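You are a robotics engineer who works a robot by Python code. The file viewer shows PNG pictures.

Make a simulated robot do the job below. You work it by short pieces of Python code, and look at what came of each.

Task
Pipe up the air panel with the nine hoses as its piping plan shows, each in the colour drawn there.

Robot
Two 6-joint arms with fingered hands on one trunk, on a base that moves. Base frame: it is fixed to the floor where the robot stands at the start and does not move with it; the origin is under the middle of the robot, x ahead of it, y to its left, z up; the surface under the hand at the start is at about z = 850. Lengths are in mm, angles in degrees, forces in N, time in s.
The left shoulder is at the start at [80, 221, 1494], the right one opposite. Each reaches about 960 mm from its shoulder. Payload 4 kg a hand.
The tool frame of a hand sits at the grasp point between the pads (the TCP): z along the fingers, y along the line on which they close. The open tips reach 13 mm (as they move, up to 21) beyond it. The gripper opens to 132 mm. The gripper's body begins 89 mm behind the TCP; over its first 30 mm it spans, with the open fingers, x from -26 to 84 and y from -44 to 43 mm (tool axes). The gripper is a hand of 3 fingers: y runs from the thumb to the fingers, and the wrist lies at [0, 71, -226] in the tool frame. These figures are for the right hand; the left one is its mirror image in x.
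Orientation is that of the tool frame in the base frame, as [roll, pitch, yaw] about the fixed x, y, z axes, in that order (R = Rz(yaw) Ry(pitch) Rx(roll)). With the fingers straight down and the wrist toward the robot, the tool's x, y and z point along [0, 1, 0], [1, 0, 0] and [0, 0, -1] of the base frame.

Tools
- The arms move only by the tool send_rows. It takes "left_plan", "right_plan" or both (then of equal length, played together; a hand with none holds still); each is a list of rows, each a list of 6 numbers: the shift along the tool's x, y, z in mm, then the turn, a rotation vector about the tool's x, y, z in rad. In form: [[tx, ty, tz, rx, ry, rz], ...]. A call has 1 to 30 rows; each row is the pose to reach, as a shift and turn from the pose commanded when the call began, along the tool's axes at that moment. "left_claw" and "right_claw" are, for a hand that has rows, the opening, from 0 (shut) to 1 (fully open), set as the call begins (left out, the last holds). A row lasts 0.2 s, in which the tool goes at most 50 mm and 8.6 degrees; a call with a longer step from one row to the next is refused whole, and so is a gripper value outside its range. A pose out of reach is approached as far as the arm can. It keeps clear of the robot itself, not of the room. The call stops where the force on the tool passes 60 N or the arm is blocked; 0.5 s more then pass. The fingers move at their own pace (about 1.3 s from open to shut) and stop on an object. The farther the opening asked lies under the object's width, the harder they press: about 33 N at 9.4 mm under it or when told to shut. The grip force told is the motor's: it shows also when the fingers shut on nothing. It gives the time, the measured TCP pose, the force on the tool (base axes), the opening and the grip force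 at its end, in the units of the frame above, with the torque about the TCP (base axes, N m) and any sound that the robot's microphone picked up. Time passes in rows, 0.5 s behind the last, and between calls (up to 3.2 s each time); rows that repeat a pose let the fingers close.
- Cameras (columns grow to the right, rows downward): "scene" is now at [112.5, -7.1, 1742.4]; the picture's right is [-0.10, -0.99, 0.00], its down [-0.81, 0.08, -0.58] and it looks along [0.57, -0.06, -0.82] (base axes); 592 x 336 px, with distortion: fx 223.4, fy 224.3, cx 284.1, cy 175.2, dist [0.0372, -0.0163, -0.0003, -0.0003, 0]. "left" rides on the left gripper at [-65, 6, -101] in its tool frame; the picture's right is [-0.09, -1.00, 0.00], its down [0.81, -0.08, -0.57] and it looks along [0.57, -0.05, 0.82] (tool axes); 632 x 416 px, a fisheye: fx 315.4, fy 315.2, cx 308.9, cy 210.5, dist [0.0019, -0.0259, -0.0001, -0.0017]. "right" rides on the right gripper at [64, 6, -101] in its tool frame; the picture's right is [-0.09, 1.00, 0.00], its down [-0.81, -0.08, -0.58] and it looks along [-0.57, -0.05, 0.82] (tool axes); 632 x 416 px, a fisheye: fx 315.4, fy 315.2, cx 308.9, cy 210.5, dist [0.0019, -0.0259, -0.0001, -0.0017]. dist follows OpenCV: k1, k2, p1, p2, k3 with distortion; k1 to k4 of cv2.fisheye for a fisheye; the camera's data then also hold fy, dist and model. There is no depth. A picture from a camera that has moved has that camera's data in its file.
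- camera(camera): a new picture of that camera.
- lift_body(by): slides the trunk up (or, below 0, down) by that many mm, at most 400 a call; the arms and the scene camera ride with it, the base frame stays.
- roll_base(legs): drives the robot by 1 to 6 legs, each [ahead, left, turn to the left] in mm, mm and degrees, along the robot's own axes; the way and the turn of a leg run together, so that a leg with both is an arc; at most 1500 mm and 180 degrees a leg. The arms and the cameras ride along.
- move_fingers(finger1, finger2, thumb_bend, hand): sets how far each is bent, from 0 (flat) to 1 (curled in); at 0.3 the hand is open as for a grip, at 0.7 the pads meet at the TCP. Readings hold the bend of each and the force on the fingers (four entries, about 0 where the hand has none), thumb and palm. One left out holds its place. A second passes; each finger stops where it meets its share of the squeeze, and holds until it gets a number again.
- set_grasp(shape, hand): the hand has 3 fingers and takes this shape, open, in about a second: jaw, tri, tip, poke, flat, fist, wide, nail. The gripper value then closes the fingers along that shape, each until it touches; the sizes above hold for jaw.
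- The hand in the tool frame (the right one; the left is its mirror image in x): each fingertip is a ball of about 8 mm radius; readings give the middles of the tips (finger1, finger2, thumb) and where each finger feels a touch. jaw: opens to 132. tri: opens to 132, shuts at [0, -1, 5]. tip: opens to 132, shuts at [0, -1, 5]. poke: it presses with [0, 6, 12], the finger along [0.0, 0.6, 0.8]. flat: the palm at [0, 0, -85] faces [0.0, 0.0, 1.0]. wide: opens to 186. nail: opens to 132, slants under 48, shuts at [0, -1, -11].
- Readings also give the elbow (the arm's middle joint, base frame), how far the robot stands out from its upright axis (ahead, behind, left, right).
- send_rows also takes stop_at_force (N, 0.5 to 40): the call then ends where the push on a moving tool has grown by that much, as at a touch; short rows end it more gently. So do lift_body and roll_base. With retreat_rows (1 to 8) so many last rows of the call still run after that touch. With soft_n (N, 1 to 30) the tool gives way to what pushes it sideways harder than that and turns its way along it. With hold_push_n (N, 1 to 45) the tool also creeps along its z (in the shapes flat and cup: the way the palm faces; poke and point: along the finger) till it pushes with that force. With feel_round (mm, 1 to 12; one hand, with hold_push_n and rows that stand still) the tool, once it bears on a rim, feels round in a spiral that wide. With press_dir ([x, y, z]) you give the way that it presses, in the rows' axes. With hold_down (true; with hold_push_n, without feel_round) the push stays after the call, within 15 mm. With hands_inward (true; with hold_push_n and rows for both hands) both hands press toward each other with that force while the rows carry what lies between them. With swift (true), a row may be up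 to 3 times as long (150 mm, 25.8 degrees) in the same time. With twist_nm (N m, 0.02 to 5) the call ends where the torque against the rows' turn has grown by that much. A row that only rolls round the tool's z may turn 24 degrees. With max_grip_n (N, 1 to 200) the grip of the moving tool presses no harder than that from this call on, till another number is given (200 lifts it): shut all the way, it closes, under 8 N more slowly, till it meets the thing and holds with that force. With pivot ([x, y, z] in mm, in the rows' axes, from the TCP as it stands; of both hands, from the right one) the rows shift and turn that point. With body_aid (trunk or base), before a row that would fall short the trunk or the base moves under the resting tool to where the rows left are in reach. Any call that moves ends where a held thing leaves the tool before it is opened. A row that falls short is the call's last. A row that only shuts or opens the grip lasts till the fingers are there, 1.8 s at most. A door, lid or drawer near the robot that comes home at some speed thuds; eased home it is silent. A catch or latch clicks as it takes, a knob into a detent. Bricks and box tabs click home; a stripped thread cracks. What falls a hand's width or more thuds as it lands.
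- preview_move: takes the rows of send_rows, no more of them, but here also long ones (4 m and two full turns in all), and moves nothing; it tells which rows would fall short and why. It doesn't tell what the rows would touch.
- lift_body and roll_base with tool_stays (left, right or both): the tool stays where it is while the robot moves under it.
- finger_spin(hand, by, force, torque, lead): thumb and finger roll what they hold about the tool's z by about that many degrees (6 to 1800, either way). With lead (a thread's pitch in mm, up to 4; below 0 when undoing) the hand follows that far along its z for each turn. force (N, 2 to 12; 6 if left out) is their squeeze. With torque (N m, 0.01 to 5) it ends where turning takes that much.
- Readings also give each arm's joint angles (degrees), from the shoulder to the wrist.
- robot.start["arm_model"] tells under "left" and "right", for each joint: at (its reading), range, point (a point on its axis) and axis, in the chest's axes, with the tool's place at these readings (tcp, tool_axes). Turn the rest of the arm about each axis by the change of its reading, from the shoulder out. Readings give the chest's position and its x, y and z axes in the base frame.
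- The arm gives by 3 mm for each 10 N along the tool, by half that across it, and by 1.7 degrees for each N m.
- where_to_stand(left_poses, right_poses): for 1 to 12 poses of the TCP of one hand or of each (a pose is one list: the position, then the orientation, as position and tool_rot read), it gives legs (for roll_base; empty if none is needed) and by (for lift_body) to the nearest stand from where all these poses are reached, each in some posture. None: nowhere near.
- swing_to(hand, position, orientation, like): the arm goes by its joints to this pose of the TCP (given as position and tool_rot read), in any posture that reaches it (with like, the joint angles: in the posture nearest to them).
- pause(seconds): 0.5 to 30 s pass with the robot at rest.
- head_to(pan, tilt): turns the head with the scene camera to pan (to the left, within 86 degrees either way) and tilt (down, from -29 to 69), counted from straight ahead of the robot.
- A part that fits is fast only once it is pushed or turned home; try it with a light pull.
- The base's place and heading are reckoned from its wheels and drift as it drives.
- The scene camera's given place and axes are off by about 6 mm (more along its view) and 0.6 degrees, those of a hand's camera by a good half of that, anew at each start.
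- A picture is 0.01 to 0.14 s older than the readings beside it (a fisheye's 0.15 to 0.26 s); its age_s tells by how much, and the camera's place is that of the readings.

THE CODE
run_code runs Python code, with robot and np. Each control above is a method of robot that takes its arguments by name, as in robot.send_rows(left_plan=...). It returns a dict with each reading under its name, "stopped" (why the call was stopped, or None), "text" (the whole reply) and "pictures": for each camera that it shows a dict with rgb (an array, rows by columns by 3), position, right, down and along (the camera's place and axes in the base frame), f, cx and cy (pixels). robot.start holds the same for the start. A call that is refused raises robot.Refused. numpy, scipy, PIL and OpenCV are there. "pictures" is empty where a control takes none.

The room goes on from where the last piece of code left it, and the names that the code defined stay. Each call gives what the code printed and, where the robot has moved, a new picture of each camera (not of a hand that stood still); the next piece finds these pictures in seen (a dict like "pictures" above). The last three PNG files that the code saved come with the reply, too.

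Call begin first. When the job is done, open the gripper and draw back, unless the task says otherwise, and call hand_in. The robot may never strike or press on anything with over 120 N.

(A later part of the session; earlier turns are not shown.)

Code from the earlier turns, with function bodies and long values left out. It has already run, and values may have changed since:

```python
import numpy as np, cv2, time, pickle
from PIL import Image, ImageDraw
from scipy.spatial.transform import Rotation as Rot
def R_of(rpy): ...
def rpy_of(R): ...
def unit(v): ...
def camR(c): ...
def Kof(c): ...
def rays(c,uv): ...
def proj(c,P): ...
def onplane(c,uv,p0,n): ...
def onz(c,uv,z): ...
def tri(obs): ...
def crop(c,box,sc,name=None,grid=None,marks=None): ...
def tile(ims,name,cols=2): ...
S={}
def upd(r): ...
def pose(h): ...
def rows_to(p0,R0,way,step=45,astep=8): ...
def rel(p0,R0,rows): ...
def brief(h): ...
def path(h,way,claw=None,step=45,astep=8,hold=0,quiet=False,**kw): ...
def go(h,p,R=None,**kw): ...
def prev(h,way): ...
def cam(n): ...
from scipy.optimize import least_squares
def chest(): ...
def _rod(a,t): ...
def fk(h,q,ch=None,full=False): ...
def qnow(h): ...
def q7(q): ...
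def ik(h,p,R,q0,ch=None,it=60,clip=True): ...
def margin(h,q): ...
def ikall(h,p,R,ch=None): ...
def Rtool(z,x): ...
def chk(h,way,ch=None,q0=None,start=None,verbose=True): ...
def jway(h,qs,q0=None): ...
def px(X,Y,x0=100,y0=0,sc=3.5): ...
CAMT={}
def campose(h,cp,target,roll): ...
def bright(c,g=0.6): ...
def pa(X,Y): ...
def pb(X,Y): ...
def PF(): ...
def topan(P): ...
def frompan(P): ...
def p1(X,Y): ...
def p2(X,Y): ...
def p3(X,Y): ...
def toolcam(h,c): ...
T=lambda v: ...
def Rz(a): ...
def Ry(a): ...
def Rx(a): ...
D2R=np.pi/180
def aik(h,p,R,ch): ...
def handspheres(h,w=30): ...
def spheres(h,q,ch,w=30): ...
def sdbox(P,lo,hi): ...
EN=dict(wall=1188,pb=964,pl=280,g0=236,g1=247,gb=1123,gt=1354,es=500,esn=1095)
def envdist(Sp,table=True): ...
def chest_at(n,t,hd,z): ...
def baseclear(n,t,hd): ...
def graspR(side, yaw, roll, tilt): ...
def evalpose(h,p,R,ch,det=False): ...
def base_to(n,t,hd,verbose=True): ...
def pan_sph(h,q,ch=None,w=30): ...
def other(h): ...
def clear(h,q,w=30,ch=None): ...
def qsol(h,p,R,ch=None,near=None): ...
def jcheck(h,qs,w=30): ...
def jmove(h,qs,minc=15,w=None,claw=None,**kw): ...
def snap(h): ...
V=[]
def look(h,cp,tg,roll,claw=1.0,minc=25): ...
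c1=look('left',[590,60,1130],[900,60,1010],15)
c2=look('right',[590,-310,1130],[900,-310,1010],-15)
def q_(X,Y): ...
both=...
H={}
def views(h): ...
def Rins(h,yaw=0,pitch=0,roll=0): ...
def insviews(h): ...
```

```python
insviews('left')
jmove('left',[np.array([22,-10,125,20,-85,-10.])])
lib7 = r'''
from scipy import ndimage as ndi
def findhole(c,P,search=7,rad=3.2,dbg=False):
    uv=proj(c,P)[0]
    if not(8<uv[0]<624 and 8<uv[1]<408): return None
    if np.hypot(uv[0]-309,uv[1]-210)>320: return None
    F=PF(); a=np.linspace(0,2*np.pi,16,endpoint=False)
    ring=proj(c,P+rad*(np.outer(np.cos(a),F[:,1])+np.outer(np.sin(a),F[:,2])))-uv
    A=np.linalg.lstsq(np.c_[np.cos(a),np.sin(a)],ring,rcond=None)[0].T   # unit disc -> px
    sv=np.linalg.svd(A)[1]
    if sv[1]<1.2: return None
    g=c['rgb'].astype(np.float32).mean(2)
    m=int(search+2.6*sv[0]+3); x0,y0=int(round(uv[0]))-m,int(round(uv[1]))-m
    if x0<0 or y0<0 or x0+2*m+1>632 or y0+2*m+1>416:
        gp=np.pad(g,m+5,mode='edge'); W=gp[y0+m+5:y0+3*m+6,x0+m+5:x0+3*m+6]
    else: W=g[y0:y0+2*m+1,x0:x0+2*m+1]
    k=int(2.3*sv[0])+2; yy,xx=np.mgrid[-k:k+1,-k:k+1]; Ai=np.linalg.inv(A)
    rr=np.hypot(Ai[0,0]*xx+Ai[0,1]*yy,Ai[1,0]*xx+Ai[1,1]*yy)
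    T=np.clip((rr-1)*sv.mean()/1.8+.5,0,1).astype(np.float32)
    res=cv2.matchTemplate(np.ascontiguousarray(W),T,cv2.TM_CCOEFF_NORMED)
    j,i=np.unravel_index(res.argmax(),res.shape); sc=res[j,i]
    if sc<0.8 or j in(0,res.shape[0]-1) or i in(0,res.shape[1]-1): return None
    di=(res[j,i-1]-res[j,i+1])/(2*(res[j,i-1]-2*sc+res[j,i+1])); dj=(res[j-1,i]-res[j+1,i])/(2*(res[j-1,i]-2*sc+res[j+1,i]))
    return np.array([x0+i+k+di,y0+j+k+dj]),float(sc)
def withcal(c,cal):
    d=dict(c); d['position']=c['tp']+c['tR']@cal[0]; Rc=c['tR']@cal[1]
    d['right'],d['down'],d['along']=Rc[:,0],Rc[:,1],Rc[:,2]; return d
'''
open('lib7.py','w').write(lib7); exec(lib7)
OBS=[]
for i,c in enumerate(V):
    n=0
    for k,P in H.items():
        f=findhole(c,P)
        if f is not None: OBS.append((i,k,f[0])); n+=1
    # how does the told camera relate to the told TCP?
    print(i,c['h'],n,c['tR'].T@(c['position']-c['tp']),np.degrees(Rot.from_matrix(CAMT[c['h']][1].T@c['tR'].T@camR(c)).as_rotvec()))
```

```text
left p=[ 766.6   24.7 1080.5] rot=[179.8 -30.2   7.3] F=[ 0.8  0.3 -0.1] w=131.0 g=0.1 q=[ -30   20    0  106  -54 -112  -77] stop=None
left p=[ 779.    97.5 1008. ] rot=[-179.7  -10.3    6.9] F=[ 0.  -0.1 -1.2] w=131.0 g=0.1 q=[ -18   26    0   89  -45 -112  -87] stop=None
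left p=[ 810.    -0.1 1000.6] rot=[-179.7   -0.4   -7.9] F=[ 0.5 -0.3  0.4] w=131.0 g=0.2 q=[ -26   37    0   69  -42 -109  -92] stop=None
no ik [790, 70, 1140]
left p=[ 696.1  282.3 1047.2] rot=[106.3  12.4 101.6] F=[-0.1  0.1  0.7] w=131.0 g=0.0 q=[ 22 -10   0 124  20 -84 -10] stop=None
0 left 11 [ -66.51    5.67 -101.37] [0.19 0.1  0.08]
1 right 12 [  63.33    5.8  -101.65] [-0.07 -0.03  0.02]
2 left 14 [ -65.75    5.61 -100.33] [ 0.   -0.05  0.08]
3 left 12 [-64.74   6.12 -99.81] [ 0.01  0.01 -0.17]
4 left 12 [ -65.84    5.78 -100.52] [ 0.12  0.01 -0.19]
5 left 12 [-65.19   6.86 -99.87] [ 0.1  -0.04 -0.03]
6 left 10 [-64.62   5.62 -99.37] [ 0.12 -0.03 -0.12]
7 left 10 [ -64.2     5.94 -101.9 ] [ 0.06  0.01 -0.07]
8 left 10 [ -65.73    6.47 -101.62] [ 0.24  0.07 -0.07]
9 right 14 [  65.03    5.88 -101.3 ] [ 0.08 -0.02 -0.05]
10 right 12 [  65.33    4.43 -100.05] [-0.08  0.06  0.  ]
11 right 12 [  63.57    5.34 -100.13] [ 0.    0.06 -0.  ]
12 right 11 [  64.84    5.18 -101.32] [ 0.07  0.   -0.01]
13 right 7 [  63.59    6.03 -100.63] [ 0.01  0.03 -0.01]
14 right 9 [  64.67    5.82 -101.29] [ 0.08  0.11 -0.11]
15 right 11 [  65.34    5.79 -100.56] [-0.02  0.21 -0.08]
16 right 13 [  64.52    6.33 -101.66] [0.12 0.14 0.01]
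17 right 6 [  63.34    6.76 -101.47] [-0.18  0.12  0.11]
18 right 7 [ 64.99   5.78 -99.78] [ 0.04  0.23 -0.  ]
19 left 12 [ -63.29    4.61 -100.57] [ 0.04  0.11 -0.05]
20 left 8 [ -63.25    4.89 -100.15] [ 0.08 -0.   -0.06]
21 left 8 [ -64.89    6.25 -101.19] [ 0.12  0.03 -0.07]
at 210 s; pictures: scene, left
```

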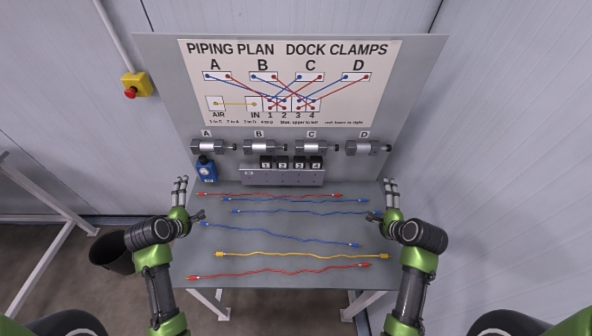

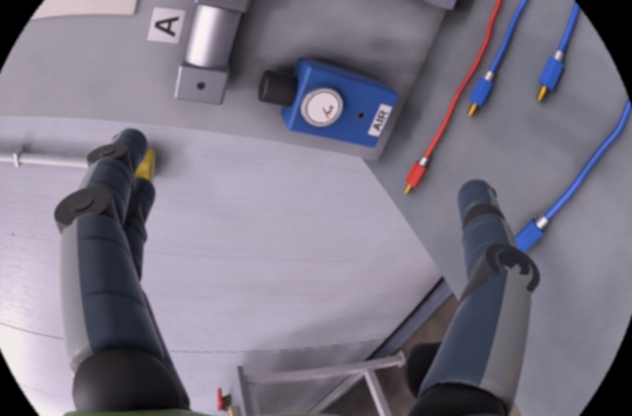

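```python
NOM={}
for h in('left','right'):
    vs=[c for c in V if c['h']==h]
    NOM[h]=(np.mean([c['tR'].T@(c['position']-c['tp']) for c in vs],0),Rot.from_matrix([c['tR'].T@camR(c) for c in vs]).mean().as_matrix())
keys=list(H)
def setcam(c,p,Rc):
    d=dict(c); d['position']=p; d['right'],d['down'],d['along']=Rc[:,0],Rc[:,1],Rc[:,2]; return d
def avgtool(c):
    h=c['h']; R2=camR(c)@NOM[h][1].T; R=Rot.from_matrix([R2,c['tR']]).mean().as_matrix()
    return (c['position']-R@NOM[h][0]+c['tp'])/2,R
def ba(OBS,x0=None):
    byv={}
    for i,k,uv in OBS: byv.setdefault(i,[]).append((keys.index(k),uv))
    TP=[avgtool(c) for c in V]
    def unpack(x):
        cal={h:(NOM[h][0]+x[6*j:6*j+3],NOM[h][1]@Rot.from_rotvec(x[6*j+3:6*j+6]*D2R).as_matrix()) for j,h in enumerate(('left','right'))}
        P=np.array([H[k] for k in keys])+x[12:12+54].reshape(-1,3); return cal,P,x[66:].reshape(-1,6)
    def f(x):
        cal,P,dv=unpack(x); r=[]
        for i,l in byv.items():
            c=V[i]; p,R=TP[i]; p=p+dv[i,:3]; R=Rot.from_rotvec(dv[i,3:]*D2R).as_matrix()@R
            d=setcam(c,p+R@cal[c['h']][0],R@cal[c['h']][1])
            r.append(((proj(d,P[[a for a,_ in l]])-np.array([b for _,b in l]))/0.25).ravel())
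        r.append((dv/[.6,.6,.6,.1,.1,.1]).ravel()); r.append(x[:12]/np.tile([3,3,3,.5,.5,.5],2))
        return np.concatenate(r)
    o=least_squares(f,np.zeros(66+6*len(V)),loss='soft_l1',f_scale=2)
    return o,unpack(o.x)
o,(CAL,PP,dv)=ba(OBS)
res=o.fun[:2*len(OBS)]*.25; print('rms px',res.std(),np.abs(res).max(),o.x[:12])
print(dv.std(0))
H={k:P for k,P in zip(keys,PP)}
for k in H: print(k,topan(H[k]))
for i,c in enumerate(V):
    p,R=avgtool(c); p=p+dv[i,:3]; R=Rot.from_rotvec(dv[i,3:]*D2R).as_matrix()@R
    pf,Rf_=fk(c['h'],c['q'],c['ch'])
    print(i,c['h'],'tcp err',c['tp']-p,np.degrees(Rot.from_matrix(c['tR']@R.T).as_rotvec()),'cam err',c['position']-p-R@NOM[c['h']][0],'fk',pf-p)
```

```text
rms px 0.1054146682040103 0.5558935045560247 [ 3.98 -1.1  -2.84  0.46 -0.02  0.16 -1.69 -1.13  4.32 -0.09 -0.43  0.  ]
[0.61 0.58 0.3  0.1  0.04 0.07]
AR [ 907.56  132.21 1090.67]
BL [ 906.92   20.22 1090.76]
BR [ 906.49  -67.94 1090.62]
CL [ 905.75 -180.01 1090.55]
CR [ 905.18 -268.12 1090.4 ]
DL [ 904.84 -380.49 1090.32]
DR [ 904.46 -468.86 1090.09]
IN [906.73  31.32 930.66]
1U [906.26 -43.73 954.61]
1L [906.25 -43.68 906.6 ]
3U [ 905.48 -183.85  954.4 ]
4U [ 905.12 -253.93  954.36]
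4L [ 905.18 -253.91  906.16]
AIR [907.35 216.33 931.27]
AL [ 907.89  220.06 1090.99]
2U [ 905.94 -113.75  954.48]
2L [ 905.76 -113.75  906.51]
3L [ 905.36 -183.78  906.4 ]
0 left tcp err [ 0.66  0.53 -0.39] [-0.11 -0.04  0.13] cam err [-0.43 -0.28  0.81] fk [-4.31  0.3   3.  ]
1 right tcp err [0.72 1.88 0.98] [ 0.01 -0.02 -0.  ] cam err [ 0.33  1.32 -0.21] fk [-3.65  1.32  3.57]
2 left tcp err [ 0.01  0.84 -0.44] [-0.   -0.02  0.02] cam err [-0.01  0.38  0.32] fk [-4.22  0.43  2.73]
3 left tcp err [-0.11 -0.48  0.12] [ 0.12 -0.02 -0.04] cam err [ 0.71 -0.52  0.41] fk [-4.58 -0.06  3.1 ]
4 left tcp err [ 0.35  0.88 -0.27] [ 0.08 -0.04  0.03] cam err [-0.14  0.04  0.11] fk [-4.02 -1.21  1.15]
5 left tcp err [-0.31 -1.2  -0.56] [-0.14 -0.02 -0.02] cam err [ 0.37 -0.05  0.04] fk [-4.13 -1.64  1.28]
6 left tcp err [-0.27 -0.18 -0.32] [-0.07  0.02  0.05] cam err [ 1.04 -0.2  -0.19] fk [-4.37 -0.64  1.58]
7 left tcp err [ 0.01  0.36 -0.24] [0.33 0.05 0.02] cam err [ 0.2  -0.5   1.25] fk [-3.09 -2.01  1.15]
8 left tcp err [0.71 0.72 0.2 ] [-0.08 -0.09 -0.06] cam err [-0.74  0.43  0.32] fk [-2.97 -1.62  1.55]
9 right tcp err [-1.65 -0.36 -0.61] [-0.06  0.02 -0.16] cam err [-2.26 -0.22 -0.03] fk [-4.13 -0.17  2.06]
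10 right tcp err [ 0.36 -1.45  0.19] [-0.07 -0.04  0.01] cam err [-0.08  0.31  0.1 ] fk [-4.57 -0.03  2.12]
11 right tcp err [-1.11  0.03  0.36] [-0.08  0.07  0.07] cam err [-0.16  0.2  -0.3 ] fk [-3.85 -0.23  2.54]
12 right tcp err [ 0.56 -0.12 -0.26] [-0.01 -0.   -0.03] cam err [ 0.03  0.54 -0.05] fk [-3.34 -0.2   2.46]
13 right tcp err [-0.   -0.46  0.42] [ 0.06 -0.04 -0.27] cam err [ 0.48 -0.38 -0.27] fk [-3.63 -0.42  3.  ]
14 right tcp err [-1.13 -0.06  0.16] [ 0.05 -0.04 -0.08] cam err [-1.61 -0.04  0.32] fk [-5.85 -1.    2.43]
15 right tcp err [ 1.15  1.21 -0.4 ] [-0.   -0.13 -0.02] cam err [ 0.51  0.63 -1.21] fk [-4.75 -0.88  1.33]
16 right tcp err [ 0.12 -0.88  0.03] [ 0.19  0.04 -0.09] cam err [-0.4  -0.36  0.68] fk [-4.9  -1.22  2.64]
17 right tcp err [-0.62 -0.19 -0.58] [-0.14  0.14  0.13] cam err [0.42 0.98 0.39] fk [-4.96 -1.16  2.04]
18 right tcp err [ 1.02 -0.07  0.38] [-0.06 -0.03 -0.03] cam err [ 0.42 -0.12 -0.75] fk [-4.62 -0.29  2.57]
19 left tcp err [-1.12 -1.11 -0.52] [-0.02  0.04 -0.07] cam err [0.15 0.4  0.34] fk [-5.2  -1.47  1.81]
20 left tcp err [-0.82 -0.55 -0.41] [0.08 0.03 0.06] cam err [ 0.84  0.36 -0.54] fk [-3.82 -1.94  2.57]
21 left tcp err [-0.2  -0.43  0.08] [-0.02 -0.01 -0.02] cam err [-0.26 -0.81  0.65] fk [-3.67 -1.06  1.81]
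at 210 s; pictures: none, as the robot has not moved
```

```python
lib8 = r'''
HM={'AL':(220,1090.5),'AR':(132,1090.5),'BL':(20,1090.5),'BR':(-68,1090.5),'CL':(-180,1090.5),'CR':(-268,1090.5),'DL':(-380,1090.5),'DR':(-468,1090.5),
 'IN':(31.2,930.6),'AIR':(216.2,930.8),'1U':(-43.8,954.5),'2U':(-113.8,954.5),'3U':(-183.8,954.5),'4U':(-253.8,954.5),
 '1L':(-43.8,906.5),'2L':(-113.8,906.5),'3L':(-183.8,906.5),'4L':(-253.8,906.5)}
HM={k:np.array([906.,v[0],v[1]]) for k,v in HM.items()}
def PF(): return Rz(FR['ang']*D2R)
def topan(P): return (np.array(P,float)-FR['o'])@PF()
def frompan(P): return np.array(P,float)@PF().T+FR['o']
def setcam(c,p,Rc):
    d=dict(c); d['position']=p; d['right'],d['down'],d['along']=Rc[:,0],Rc[:,1],Rc[:,2]; return d
def avgtool(c):
    h=c['h']; R2=camR(c)@NOM[h][1].T; R=Rot.from_matrix([R2,c['tR']]).mean().as_matrix()
    return (c['position']-R@NOM[h][0]+c['tp'])/2,R
def calib(c):
    p,R=avgtool(c); h=c['h']; d=setcam(c,p+R@CAL[h][0],R@CAL[h][1]); d['tp'],d['tR']=p,R; return d
def shot(h): return calib(snap(h))
def toolcam(c):
    h=c['h']; return setcam(c,CAL[h][0],CAL[h][1])
def base_to(n,t,hd,verbose=True,turn_first=False):
    def turn():
        dh=hd+FR['ang']-S['robot x, y, heading'][2]
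        if abs(dh)>0.7: return upd(robot.roll_base(legs=[[0,0,float(dh)]]))['stopped']
    def drive():
        x,y,h0=S['robot x, y, heading']; d=frompan([n,t,0])[:2]-[x,y]; a=h0*D2R
        if np.hypot(*d)>3: return upd(robot.roll_base(legs=[[float(d[0]*np.cos(a)+d[1]*np.sin(a)),float(-d[0]*np.sin(a)+d[1]*np.cos(a)),0]]))['stopped']
    st=(turn() or drive()) if turn_first else (drive() or turn())
    if verbose or st: print('base',st,basepose())
    return st
def basepose():
    x,y,h0=S['robot x, y, heading']; return np.r_[topan([x,y,0])[:2],h0-FR['ang']]
def campose(h,cp,target,roll):
    a=unit(np.array(target,float)-cp); r=unit(np.cross(a,[0,0,1.])); d=np.cross(a,r)
    Rc=np.array([r,d,a]).T@Rz(roll*D2R)
    R=Rc@CAL[h][1].T; return np.array(cp,float)-R@CAL[h][0],R
def Rins(h,yaw=0,pitch=0,roll=0):
    sg=1 if h=='left' else -1
    R0=np.array([[sg,0,0],[0,-sg,0],[0,0,-1.]])
    return PF()@Rz(yaw*D2R)@Ry(-pitch*D2R)@Rx(roll*D2R)@R0
def trunk_to(z):
    d=z-S['chest position'][2]
    while abs(d)>4:
        r=upd(robot.lift_body(by=float(np.clip(d,-400,400))))
        if r['stopped']: print('trunk',r['stopped']); break
        d2=z-S['chest position'][2]
        if abs(d2)<10 or abs(d2)>=abs(d): break
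        d=d2
'''
open('lib8.py','w').write(lib8)
FR={'ang':7.0,'o':np.zeros(3)}; exec(lib8)
def ff(x):
    FR['ang']=x[0]; FR['o']=x[1:4]; return np.concatenate([frompan(HM[k])-H[k] for k in H])
o=least_squares(ff,[7,0,0,0]); ff(o.x); print(FR,np.abs(o.fun).max())
pickle.dump((CAL,NOM,FR),open('cal.pkl','wb'))
VC=[]
for i,c in enumerate(V):
    p,R=avgtool(c); p=p+dv[i,:3]; R=Rot.from_rotvec(dv[i,3:]*D2R).as_matrix()@R
    VC.append(setcam(c,p+R@CAL[c['h']][0],R@CAL[c['h']][1]))
# fingertips check
cl=shot('left'); cr=shot('right')
a=crop(cl,(80,100,540,280),3,marks=proj(toolcam(cl),S['left_fingertips'])); b=crop(cr,(80,100,540,280),3,marks=proj(toolcam(cr),S['right_fingertips']))
tile([a,b],'a.png',1)
def ortho(c,n0,n1,t0,t1,z=855,sc=1.5):
    nn,tt=np.mgrid[n1:n0:-1/sc,t1:t0:-1/sc]
    P=frompan(np.c_[nn.ravel(),tt.ravel(),np.full(nn.size,z)]); uv=proj(c,P).astype(np.float32)
    uv[(P-c['position'])@c['along']<0]=-10
    return cv2.remap(c['rgb'],uv[:,0].reshape(nn.shape),uv[:,1].reshape(nn.shape),cv2.INTER_CUBIC)
tile([ortho(VC[i],780,920,-480,-300,857,4) for i in(1,11,14,16,17,18)],'b.png',2)
```

```text
{'ang': np.float64(6.710421578731882), 'o': array([0.02, 4.58, 0.02])} 0.7872856255902434
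at 210 s; pictures: a.png, b.png
```

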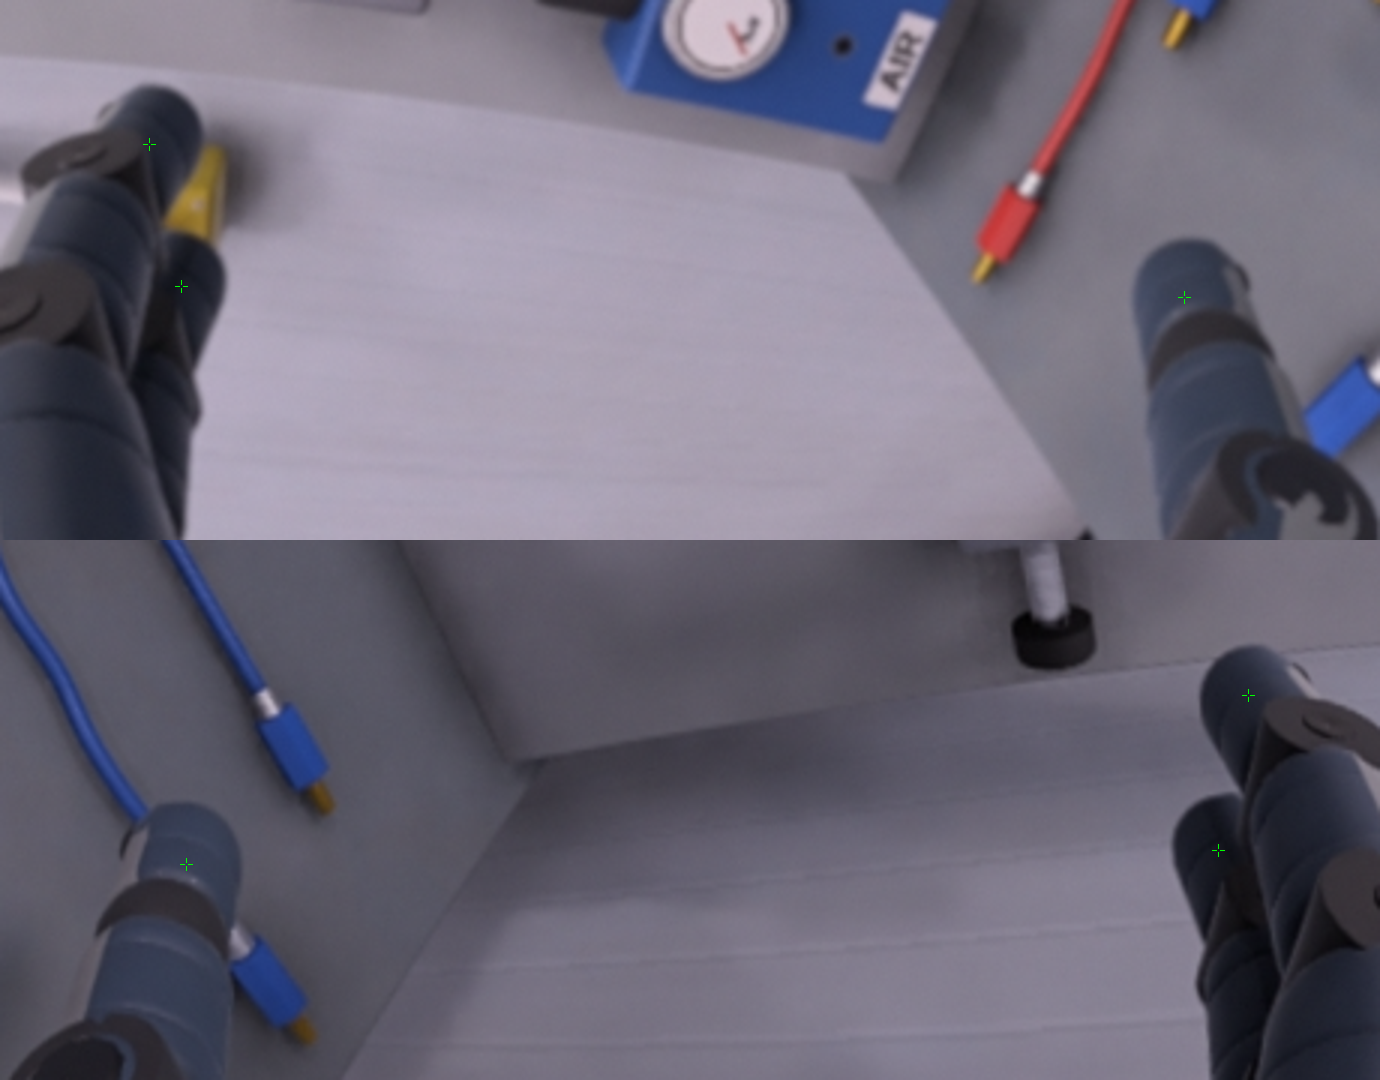

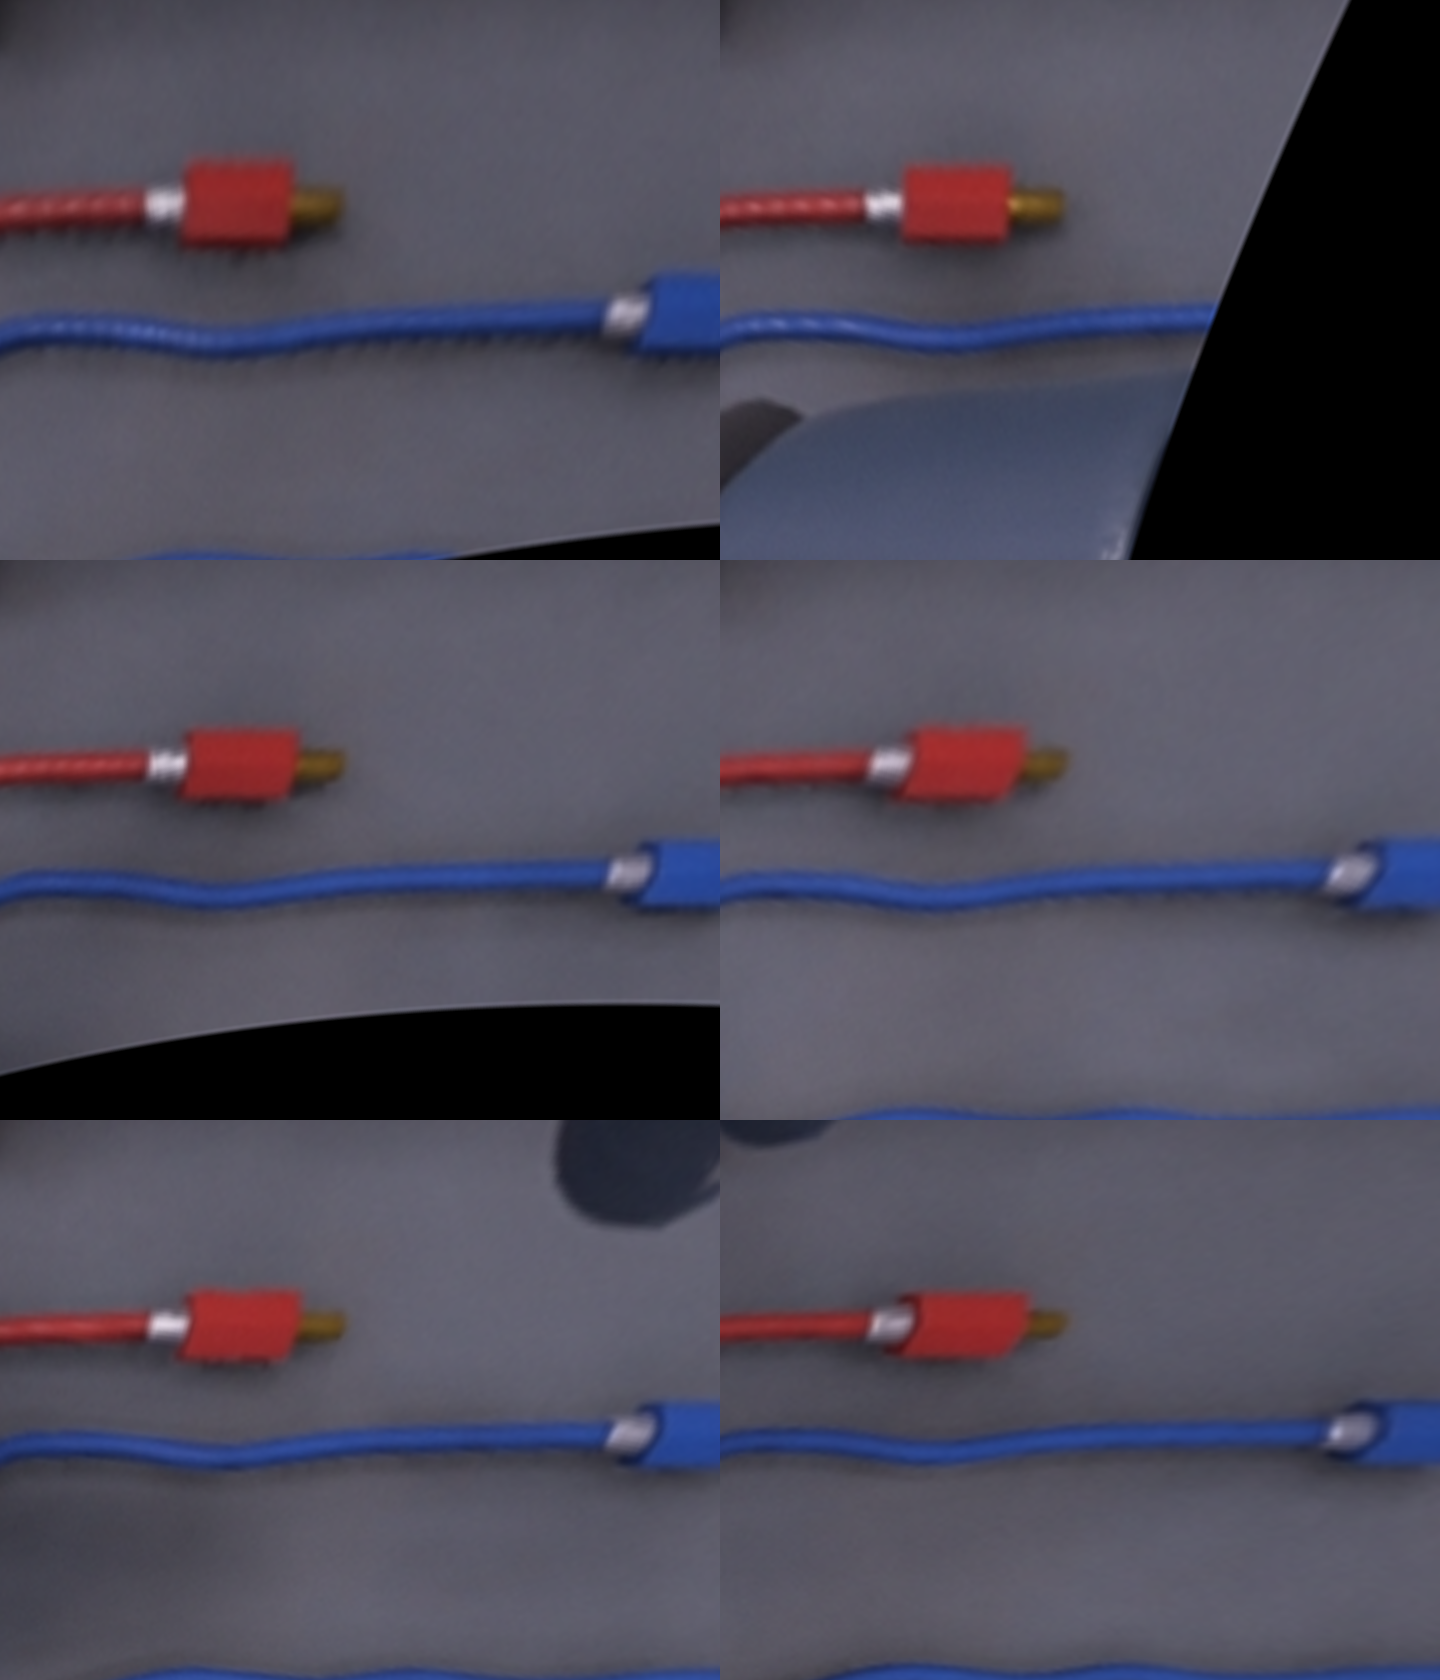

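```python
lib9 = r'''
def ortho(c,n0,n1,t0,t1,z=857,sc=1.5,name=None,grid=None,marks=None,gam=1):
    nn,tt=np.meshgrid(n1-(np.arange(int((n1-n0)*sc))+.5)/sc,t1-(np.arange(int((t1-t0)*sc))+.5)/sc,indexing='ij')
    P=frompan(np.c_[nn.ravel(),tt.ravel(),np.full(nn.size,z)]); uv=proj(c,P).astype(np.float32)
    uv[unit_rows(P-c['position'])@c['along']<0.35]=-10
    im=cv2.remap(c['rgb'],uv[:,0].reshape(nn.shape),uv[:,1].reshape(nn.shape),cv2.INTER_CUBIC)
    if gam!=1: im=(255*(im/255.)**gam).astype(np.uint8)
    if grid is None and marks is None and name is None: return im
    I=Image.fromarray(im); D=ImageDraw.Draw(I)
    if grid:
        for t in range(int(t0//grid+1)*grid,int(t1),grid):
            X=(t1-t)*sc; D.line([X,0,X,8],fill=(255,255,0)); D.text((X+2,8),str(t),fill=(255,255,0))
            for n in range(int(n0//grid+1)*grid,int(n1),grid): D.ellipse([X-1,(n1-n)*sc-1,X+1,(n1-n)*sc+1],fill=(255,255,255))
        for n in range(int(n0//grid+1)*grid,int(n1),grid):
            Y=(n1-n)*sc; D.line([0,Y,8,Y],fill=(255,255,0)); D.text((10,Y-4),str(n),fill=(255,255,0))
    if marks is not None:
        for m in marks:
            X=(t1-m[1])*sc; Y=(n1-m[0])*sc; D.ellipse([X-3,Y-3,X+3,Y+3],outline=(0,255,0))
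    if name: I.save(name)
    return I
def unit_rows(A): return A/np.linalg.norm(A,axis=1)[:,None]
def tablemap(name='m.png',c=None):
    if c is None: c=cam('scene')
    ortho(c,440,980,-620,340,sc=1.2,name=name,grid=50); return c
'''
open('lib9.py','w').write(lib9); exec(lib9)
trunk_to(1570)
upd(robot.head_to(pan=0,tilt=60))
tablemap()
print(basepose())
```

```text
[ 173.14 -130.3     0.09]
at 214 s; pictures: scene, right, left, m.png
```

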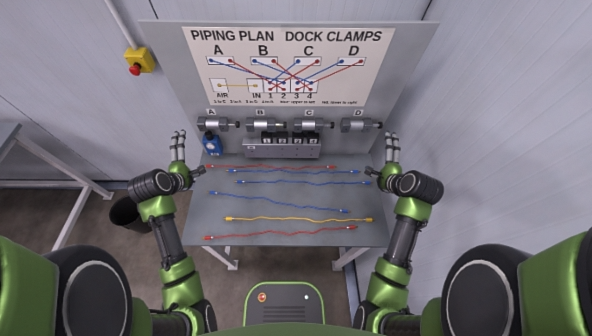

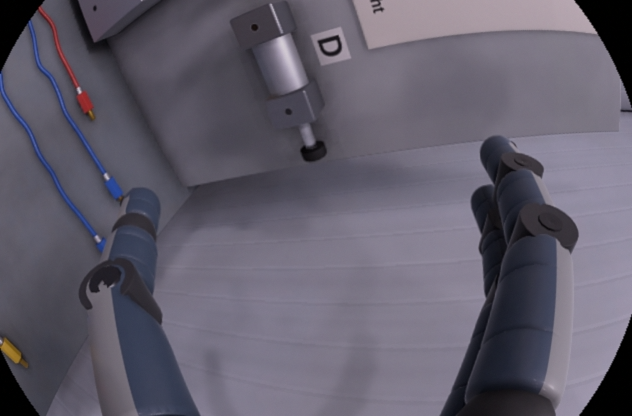

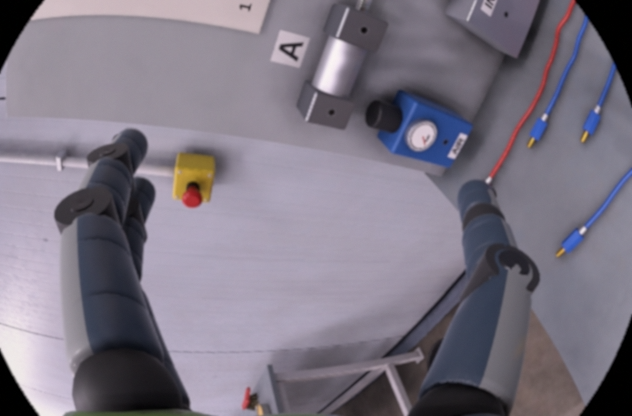

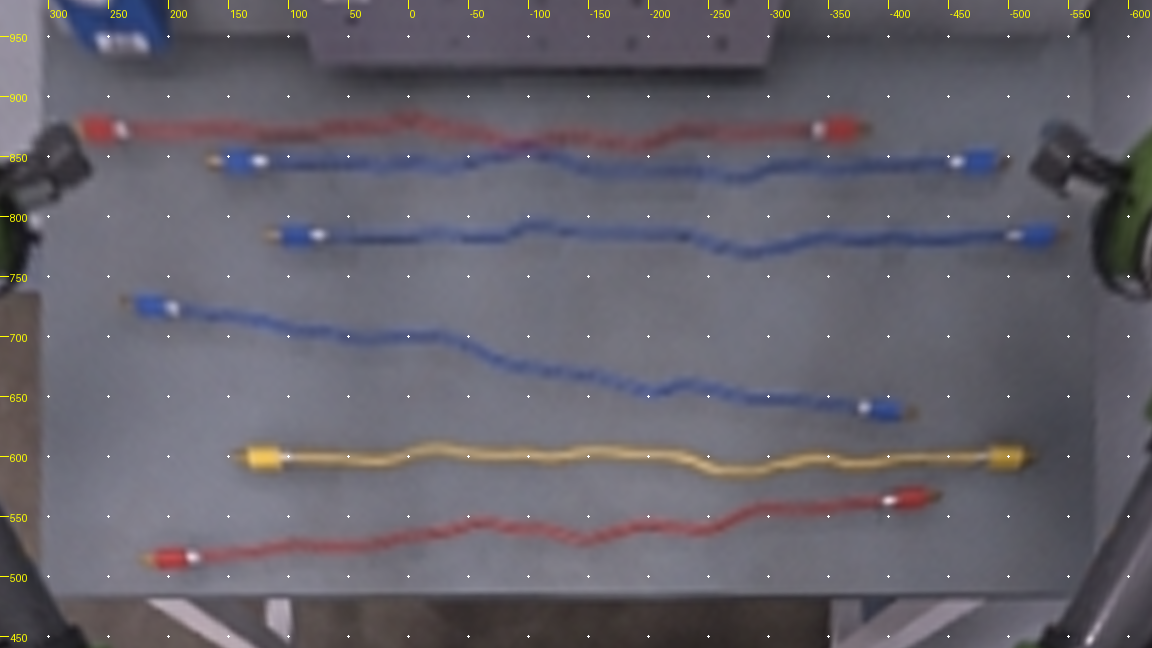

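```python
EN.update(pb=964)
def graspPose(h,n,t,psi,back=8,pitch=8,up=0,zt=850):
    R=Rins(h,psi,pitch); a=np.array([np.cos(psi*D2R),np.sin(psi*D2R),0])
    # point between the tip balls is at tool z=4.7
    c=np.array([n,t,zt+8+12*abs(np.sin(pitch*D2R))+up])-back*a
    return frompan(c)-R@np.array([0,0,4.7]),R
for up in(0,50,120):
    p,R=graspPose('right',567,-421,-81,up=up); q=qsol('right',p,R); print(up,q,None if q is None else clear('right',q))
```

```text
0 None None
50 None None
120 None None
at 214 s; pictures: none, as the robot has not moved
```

```python
p,R=graspPose('right',567,-421,-81,up=0); print(topan(p),R,aik('right',p,R,chest()))
def chest_pan(n,t,hd,z):
    Rb=Rz((hd+FR['ang'])*D2R); return frompan([n,t,z])+Rb@[5,0,0],Rb@Ry(0.004)
def best_margin(h,p,R,ch):
    r=aik(h,p,R,ch)
    return -99 if r is None else max(margin(h,q) for q in r[0])
for z in(1500,1540,1580):
    print(z,[round(best_margin('right',p,R,chest_pan(n,-130,0,z))) for n in(-50,0,50,100,150,200,250,300)])
```

```text
[ 565.65 -412.45  864.32] [[-0.27  0.96  0.04]
 [ 0.95  0.27 -0.13]
 [-0.14  0.   -0.99]] ([array([   3.38,    2.97,   74.52,  -15.26, -115.51,  -10.81]), array([  3.38,   2.97,  74.52, 164.74, 115.51, 169.19])], array([ 344.3 , -311.16, 1198.  ]), array([ 669.6 , -289.55, 1087.73]))
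1500 [-99, -1, -7, -10, -12, -13, -12, -11]
1540 [-99, 11, 1, -3, -5, -6, -6, -4]
1580 [-99, -99, 11, 5, 2, 1, 1, 2]
at 214 s; pictures: none, as the robot has not moved
```

```python
lib10 = r'''
def chest_pan(n,t,hd,z):
    Rb=Rz((hd+FR['ang'])*D2R); return frompan([n,t,z])+Rb@[5,0,0],Rb@Ry(0.004)
def qgood(h,p,R,ch):
    r=aik(h,p,R,ch)
    if r is None: return None,-50-0.01*np.linalg.norm(p-ch[0])
    q=r[0][0]; m=margin(h,q); m=min(m,(q[2]-12)*1.0,abs(q[4])-12)
    return q,m
def stand_search(h,poses,nr=range(-100,261,30),tr=range(-330,301,30),hds=(0,),zs=range(1300,1581,20),cap=15,top=1):
    b0=basepose(); out=[]
    for hd in hds:
      for n in nr:
        for t in tr:
          if n>225 and not(-230<t<-40): continue
          for z in zs:
            ch=chest_pan(n,t,hd,z); m=99
            for p,R in poses:
                m=min(m,qgood(h,p,R,ch)[1])
                if m<3: break
            if m>=3: out.append((min(m,cap)-0.006*np.hypot(n-b0[0],t-b0[1])-0.02*abs(hd-b0[2])-0.002*abs(z-S['chest position'][2]),n,t,hd,z,round(m,1)))
    out.sort(reverse=True); return out[:top]
QPARK=np.array([12,-38,143,0,-70,0.])
'''
open('lib10.py','w').write(lib10); exec(lib10)
print(topan(fk('left',QPARK)[0]),clear('left',QPARK))
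print(prev('left',jway('left',[QPARK]))[:200])
t0=time.time()
poses=[graspPose('right',567,-421,-81,up=u) for u in(0,100)]
print(stand_search('right',poses,top=5),time.time()-t0)
```

```text
[ 574.82  164.12 1177.75] (np.float64(271.67561490019284), 'arm', 49)
every row is in reach
left fingertips at the last pose, as now bent (base frame): [[582.0, 232.0, 1245.0], [574.0, 255.0, 1245.0], [541.0, 230.0, 1101.0]]
[(np.float64(8.911006708720109), 200, 300, 0, 1520, np.float64(11.6)), (np.float64(8.416752701095932), 200, 270, 0, 1540, np.float64(10.9)), (np.float64(8.247487836876507), 200, 210, 0, 1580, np.float64(10.3)), (np.float64(8.225517013620973), 200, 240, 0, 1560, np.float64(10.5)), (np.float64(6.710516233799962), 170, 210, 0, 1580, np.float64(8.8))] 0.4702928066253662
at 214 s; pictures: scene
```

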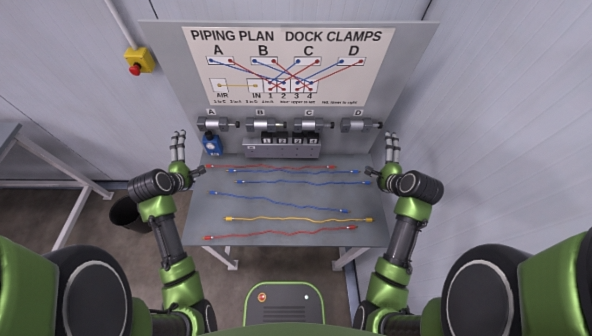

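```python
QPARK=np.array([2,-38,143,0,-70,0.])
for h in('left','right'): jmove(h,[QPARK],claw=0.25)
poses=[graspPose('left',567,-421,-81,up=u) for u in(0,150)]
print(stand_search('left',poses,tr=range(-280,301,30),top=5))
poses+=[(frompan([800,-254,920]),Rins('left',0,8)),(frompan([886,-254,911]),Rins('left',0,8))]
print(stand_search('left',poses,tr=range(-280,301,25),top=5))
```

```text
left p=[ 570.6  176.5 1174. ] rot=[104.9   0.3  99.4] F=[-0.2 -0.2 -0.5] w=35.8 g=8.2 q=[  2 -38   0 143   0 -70   1] stop=None
right p=[ 626.2 -280.9 1174.6] rot=[104.5  -0.1  95.6] F=[0.1 0.4 0. ] w=33.7 g=0.0 q=[  1 -38   0 142   0 -69   0] stop=None
[(np.float64(14.919910467427272), 170, -130, 0, 1540, np.float64(24.6)), (np.float64(14.879910467427273), 170, -130, 0, 1520, np.float64(32.3)), (np.float64(14.839910467427272), 170, -130, 0, 1500, np.float64(29.8)), (np.float64(14.817608737103663), 200, -130, 0, 1560, np.float64(21.9)), (np.float64(14.799910467427273), 170, -130, 0, 1480, np.float64(27.4))]
[(np.float64(7.549840044348762), 200, -280, 0, 1460, np.float64(8.7)), (np.float64(6.324812902188187), 260, -205, 0, 1500, np.float64(7.2)), (np.float64(4.998881062134002), 200, -280, 0, 1440, np.float64(6.2)), (np.float64(4.8133362753431514), 200, -255, 0, 1440, np.float64(5.8)), (np.float64(4.607036964097011), 170, -280, 0, 1420, np.float64(5.8))]
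at 218 s; pictures: scene, right, left
```

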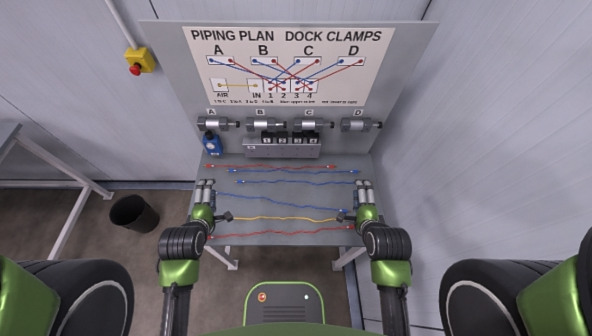

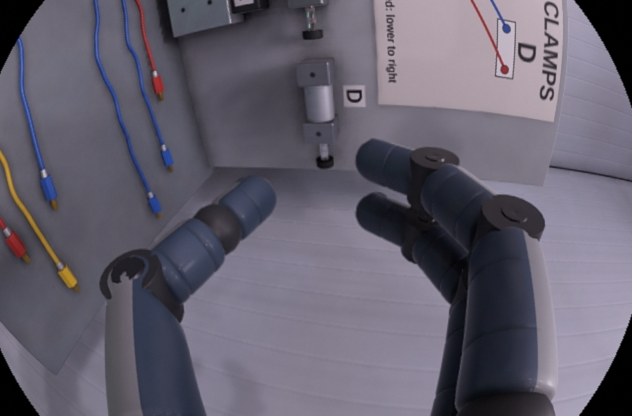

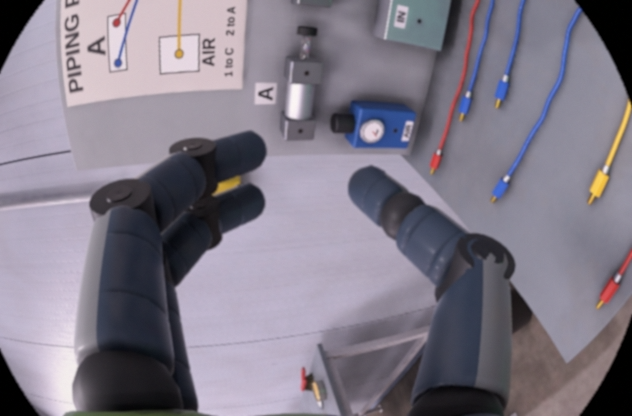

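```python
QDOWN=np.array([0,-25,35,0,-35,0.])
QMID=np.array([0,-60,110,0,-70,0.])
print(topan(fk('right',QDOWN)[0]),topan(fk('right',QMID)[0]),jcheck('right',[QMID,QDOWN]))
w=jway('right',[QMID,QDOWN]); print(len(w)); print(prev('right',w[::2])[:400])
```

```text
[ 135.61 -351.91  634.07] [ 189.22 -351.53  864.34] (np.float64(147.52073589199586), 'table', 16)
25
right hand would fall short: row 6, 7, 8, 9, 10, 11, 12, 13 (row 6: the arm would meet the robot's body; short by 29.0 mm and 3.0 degrees; another posture of the arm reaches the last pose; with body_aid the robot looks for a place from which the rows are in reach)
right fingertips at the last pose, as now bent (base frame): [[203.0, -315.0, 636.0], [206.0, -339.0, 636.0], [157.0, -332.0, 624.0]]
at 218 s; pictures: scene
```

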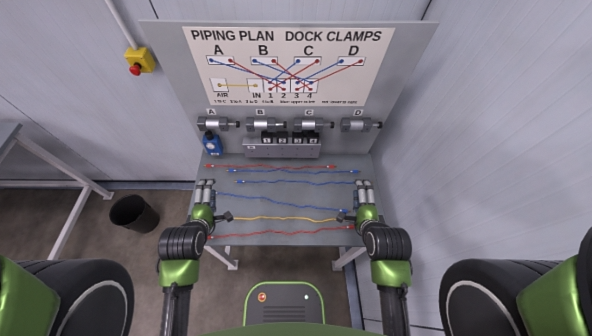

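```python
for QD,QM in(([15,-28,65,0,-60,0],[15,-50,120,0,-80,0]),([15,-20,45,0,-40,0],[15,-50,120,0,-80,0]),([0,-20,45,0,-40,0],[5,-48,120,0,-80,0])):
    QD=np.array(QD,float);QM=np.array(QM,float)
    print(topan(fk('right',QD)[0]),topan(fk('right',QD,full=True)[2][4]),jcheck('right',[QM,QD]))
    w=jway('right',[QM,QD]); print(prev('right',w)[:200])
```

```text
[ 277.71 -358.83  688.82] [ 278.43 -359.31  925.23] (np.float64(120.0530965845409), 'table', 10)
right hand would fall short: row 9, 10, 11, 12, 13, 14 (row 9: the arm would meet the robot's body; short by 23.0 mm and 3.0 degrees; another posture of the arm reaches the last pose; with body_aid th
[ 294.82 -363.2   644.49] [ 263.68 -355.43  878.71] (np.float64(109.62075503332854), 'table', 10)
right hand would fall short: row 9, 10, 11, 12, 13, 14 (row 9: the arm would meet the robot's body; short by 23.0 mm and 3.0 degrees; another posture of the arm reaches the last pose; with body_aid th
[ 296.36 -350.56  644.49] [ 264.23 -350.88  878.72] (np.float64(91.95595729447219), 'table', 10)
every row is in reach
right fingertips at the last pose, as now bent (base frame): [[362.0, -295.0, 650.0], [365.0, -319.0, 650.0], [319.0, -313.0, 630.0]]
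at 218 s; pictures: scene
```

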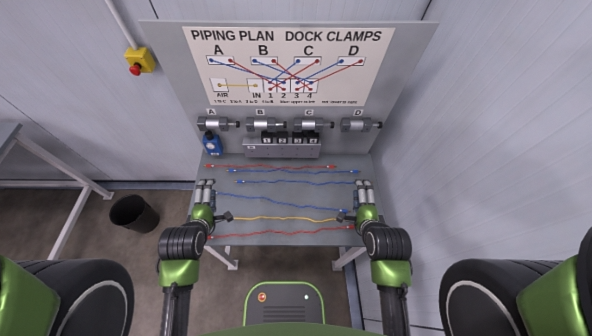

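```python
QUP=np.array([8,20,143,0,-95,0.])
print(prev('right',jway('right',[QUP]))[:100])
jmove('right',[QUP])
trunk_to(1520)
p,R=graspPose('left',567,-421,-81,up=70); q=qsol('left',p,R); print(q,clear('left',q),jcheck('left',[q]))
print(prev('left',jway('left',[q]))[:300])
```

```text
every row is in reach
right fingertips at the last pose, as now bent (base frame): [[824.0, -314.0, 
right p=[ 826.7 -325.9 1550.6] rot=[71.9  0.  88.9] F=[ 1.1 -0.2 -0.7] w=33.7 g=0.0 q=[  9  20   0 143   0 -95   0] stop=None
[-63.15  26.53  61.62 -37.92 -70.82 -98.13] (np.float64(-27.845964697083822), 'arm', 33) (np.float64(-27.845964697083822), 'arm', 33)
left hand would fall short: row 24, 25 (row 24: the arm would meet the other arm; short by 20.0 mm and 6.0 degrees; no clear posture reaches the last pose from here; it does with the base -71.0 mm ahead and -71.0 to the left; it does with the tool turned by [-13.0, 7.0, -2.0] degrees about the base
at 222 s; pictures: scene, right, left
```

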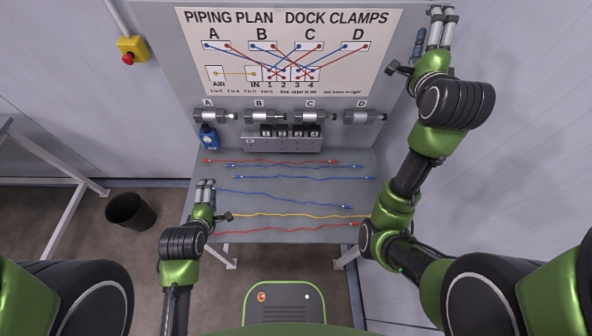

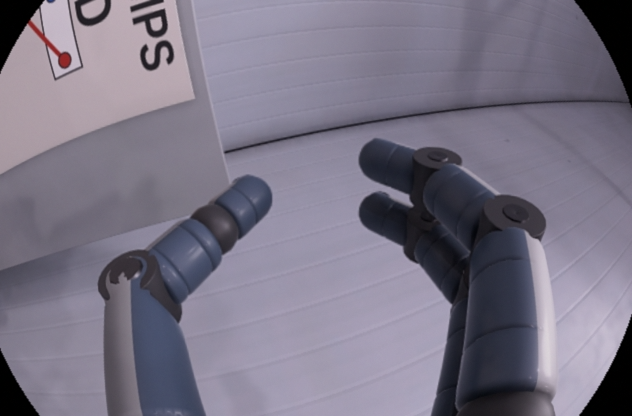

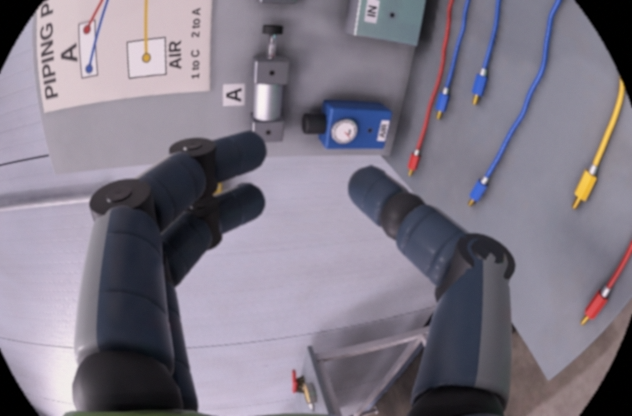

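```python
lib11 = r'''
def stand_full(h,poses,nr=range(-100,261,30),tr=range(-280,331,30),hds=(0,),zs=range(1340,1581,20),cap=15,qo=None,minc=30,top=1):
    cands=stand_search(h,poses,nr,tr,hds,zs,cap,top=10**6); out=[]; o=other(h); qo=qnow(o) if qo is None else qo
    for c in cands:
        ch=chest_pan(*c[1:5]); So=pan_sph(o,qo,ch); D=envdist(So)
        if min(min(v.min() for v in D.values()),(So[:,1]+650-So[:,3]).min())<minc: continue
        ok=True
        for p,R in poses:
            q=qgood(h,p,R,ch)[0]; Sp=pan_sph(h,q,ch)
            da=(np.linalg.norm(Sp[:,None,:3]-So[None,:,:3],axis=2)-Sp[:,None,3]-So[None,:,3]).min()
            S0=spheres(h,q,ch); own=(sdbox((S0[:-5,:3]-ch[0])@ch[1],[-150,-150,-900],[130,150,200])-S0[:-5,3]).min()
            if da<minc+20 or own<15: ok=False; break
        if ok:
            out.append(tuple(float(x) for x in c[1:]))
            if len(out)>=top: break
    return out
'''
open('lib11.py','w').write(lib11); exec(lib11)
jmove('right',[np.array([0,5,143,0,-95,0.])])
poses=[graspPose('left',567,-421,-81,up=u) for u in(0,150)]
print(stand_full('left',poses,top=4))
```

```text
right p=[ 797.8 -249.7 1362.4] rot=[87.1 -0.1 97.2] F=[ 1.2 -0.2  0.2] w=33.7 g=0.2 q=[  0   5   0 143   0 -95   0] stop=None
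[(-10.0, -250.0, 0.0, 1520.0, 24.5), (-10.0, -280.0, 0.0, 1520.0, 34.0), (-10.0, -280.0, 0.0, 1540.0, 26.1), (-10.0, -280.0, 0.0, 1500.0, 37.8)]
at 225 s; pictures: scene, right
```

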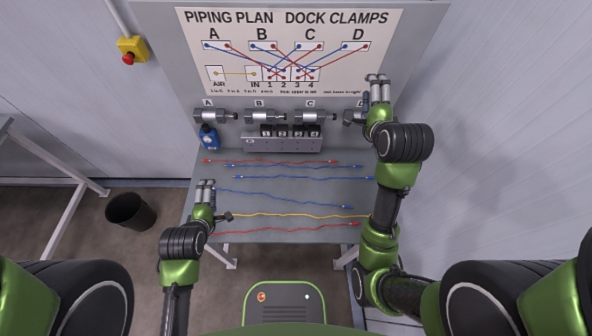

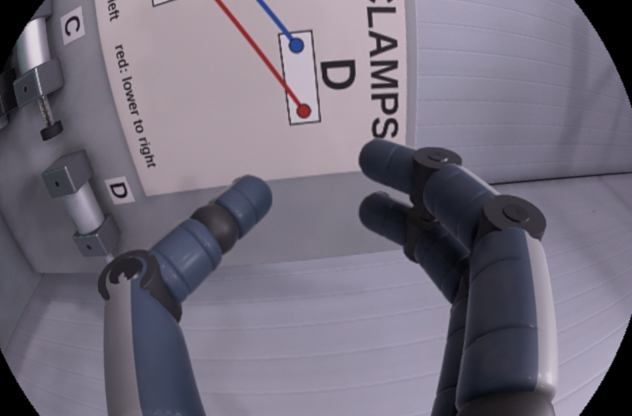

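```python
QMID=np.array([0,-38,112,0,-90,0.]); QDOWN=np.array([0,-14,50,0,-50,0.])
print(prev('right',jway('right',[QPARK,QMID,QDOWN])[::2])[:200])
jmove('right',[QPARK,QMID,QDOWN]); print(S['stands out'])
st=stand_full('left',poses,nr=range(-100,231,30),top=4); print(st)
```

```text
every row is in reach
right fingertips at the last pose, as now bent (base frame): [[468.0, -280.0, 622.0], [471.0, -304.0, 622.0], [425.0, -297.0, 601.0]]
right p=[ 447.2 -292.2  614.9] rot=[153.8  -0.3  97.2] F=[-1.4 -0.3 -0.8] w=33.7 g=0.0 q=[  0 -13   0  49   0 -50   0] stop=None
[442.0, 290.0, 294.0, 293.0]
[(50.0, -130.0, 0.0, 1460.0, 20.9), (50.0, -160.0, 0.0, 1460.0, 34.4), (50.0, -130.0, 0.0, 1440.0, 28.6), (80.0, -70.0, 0.0, 1400.0, 21.2)]
at 231 s; pictures: scene, right
```

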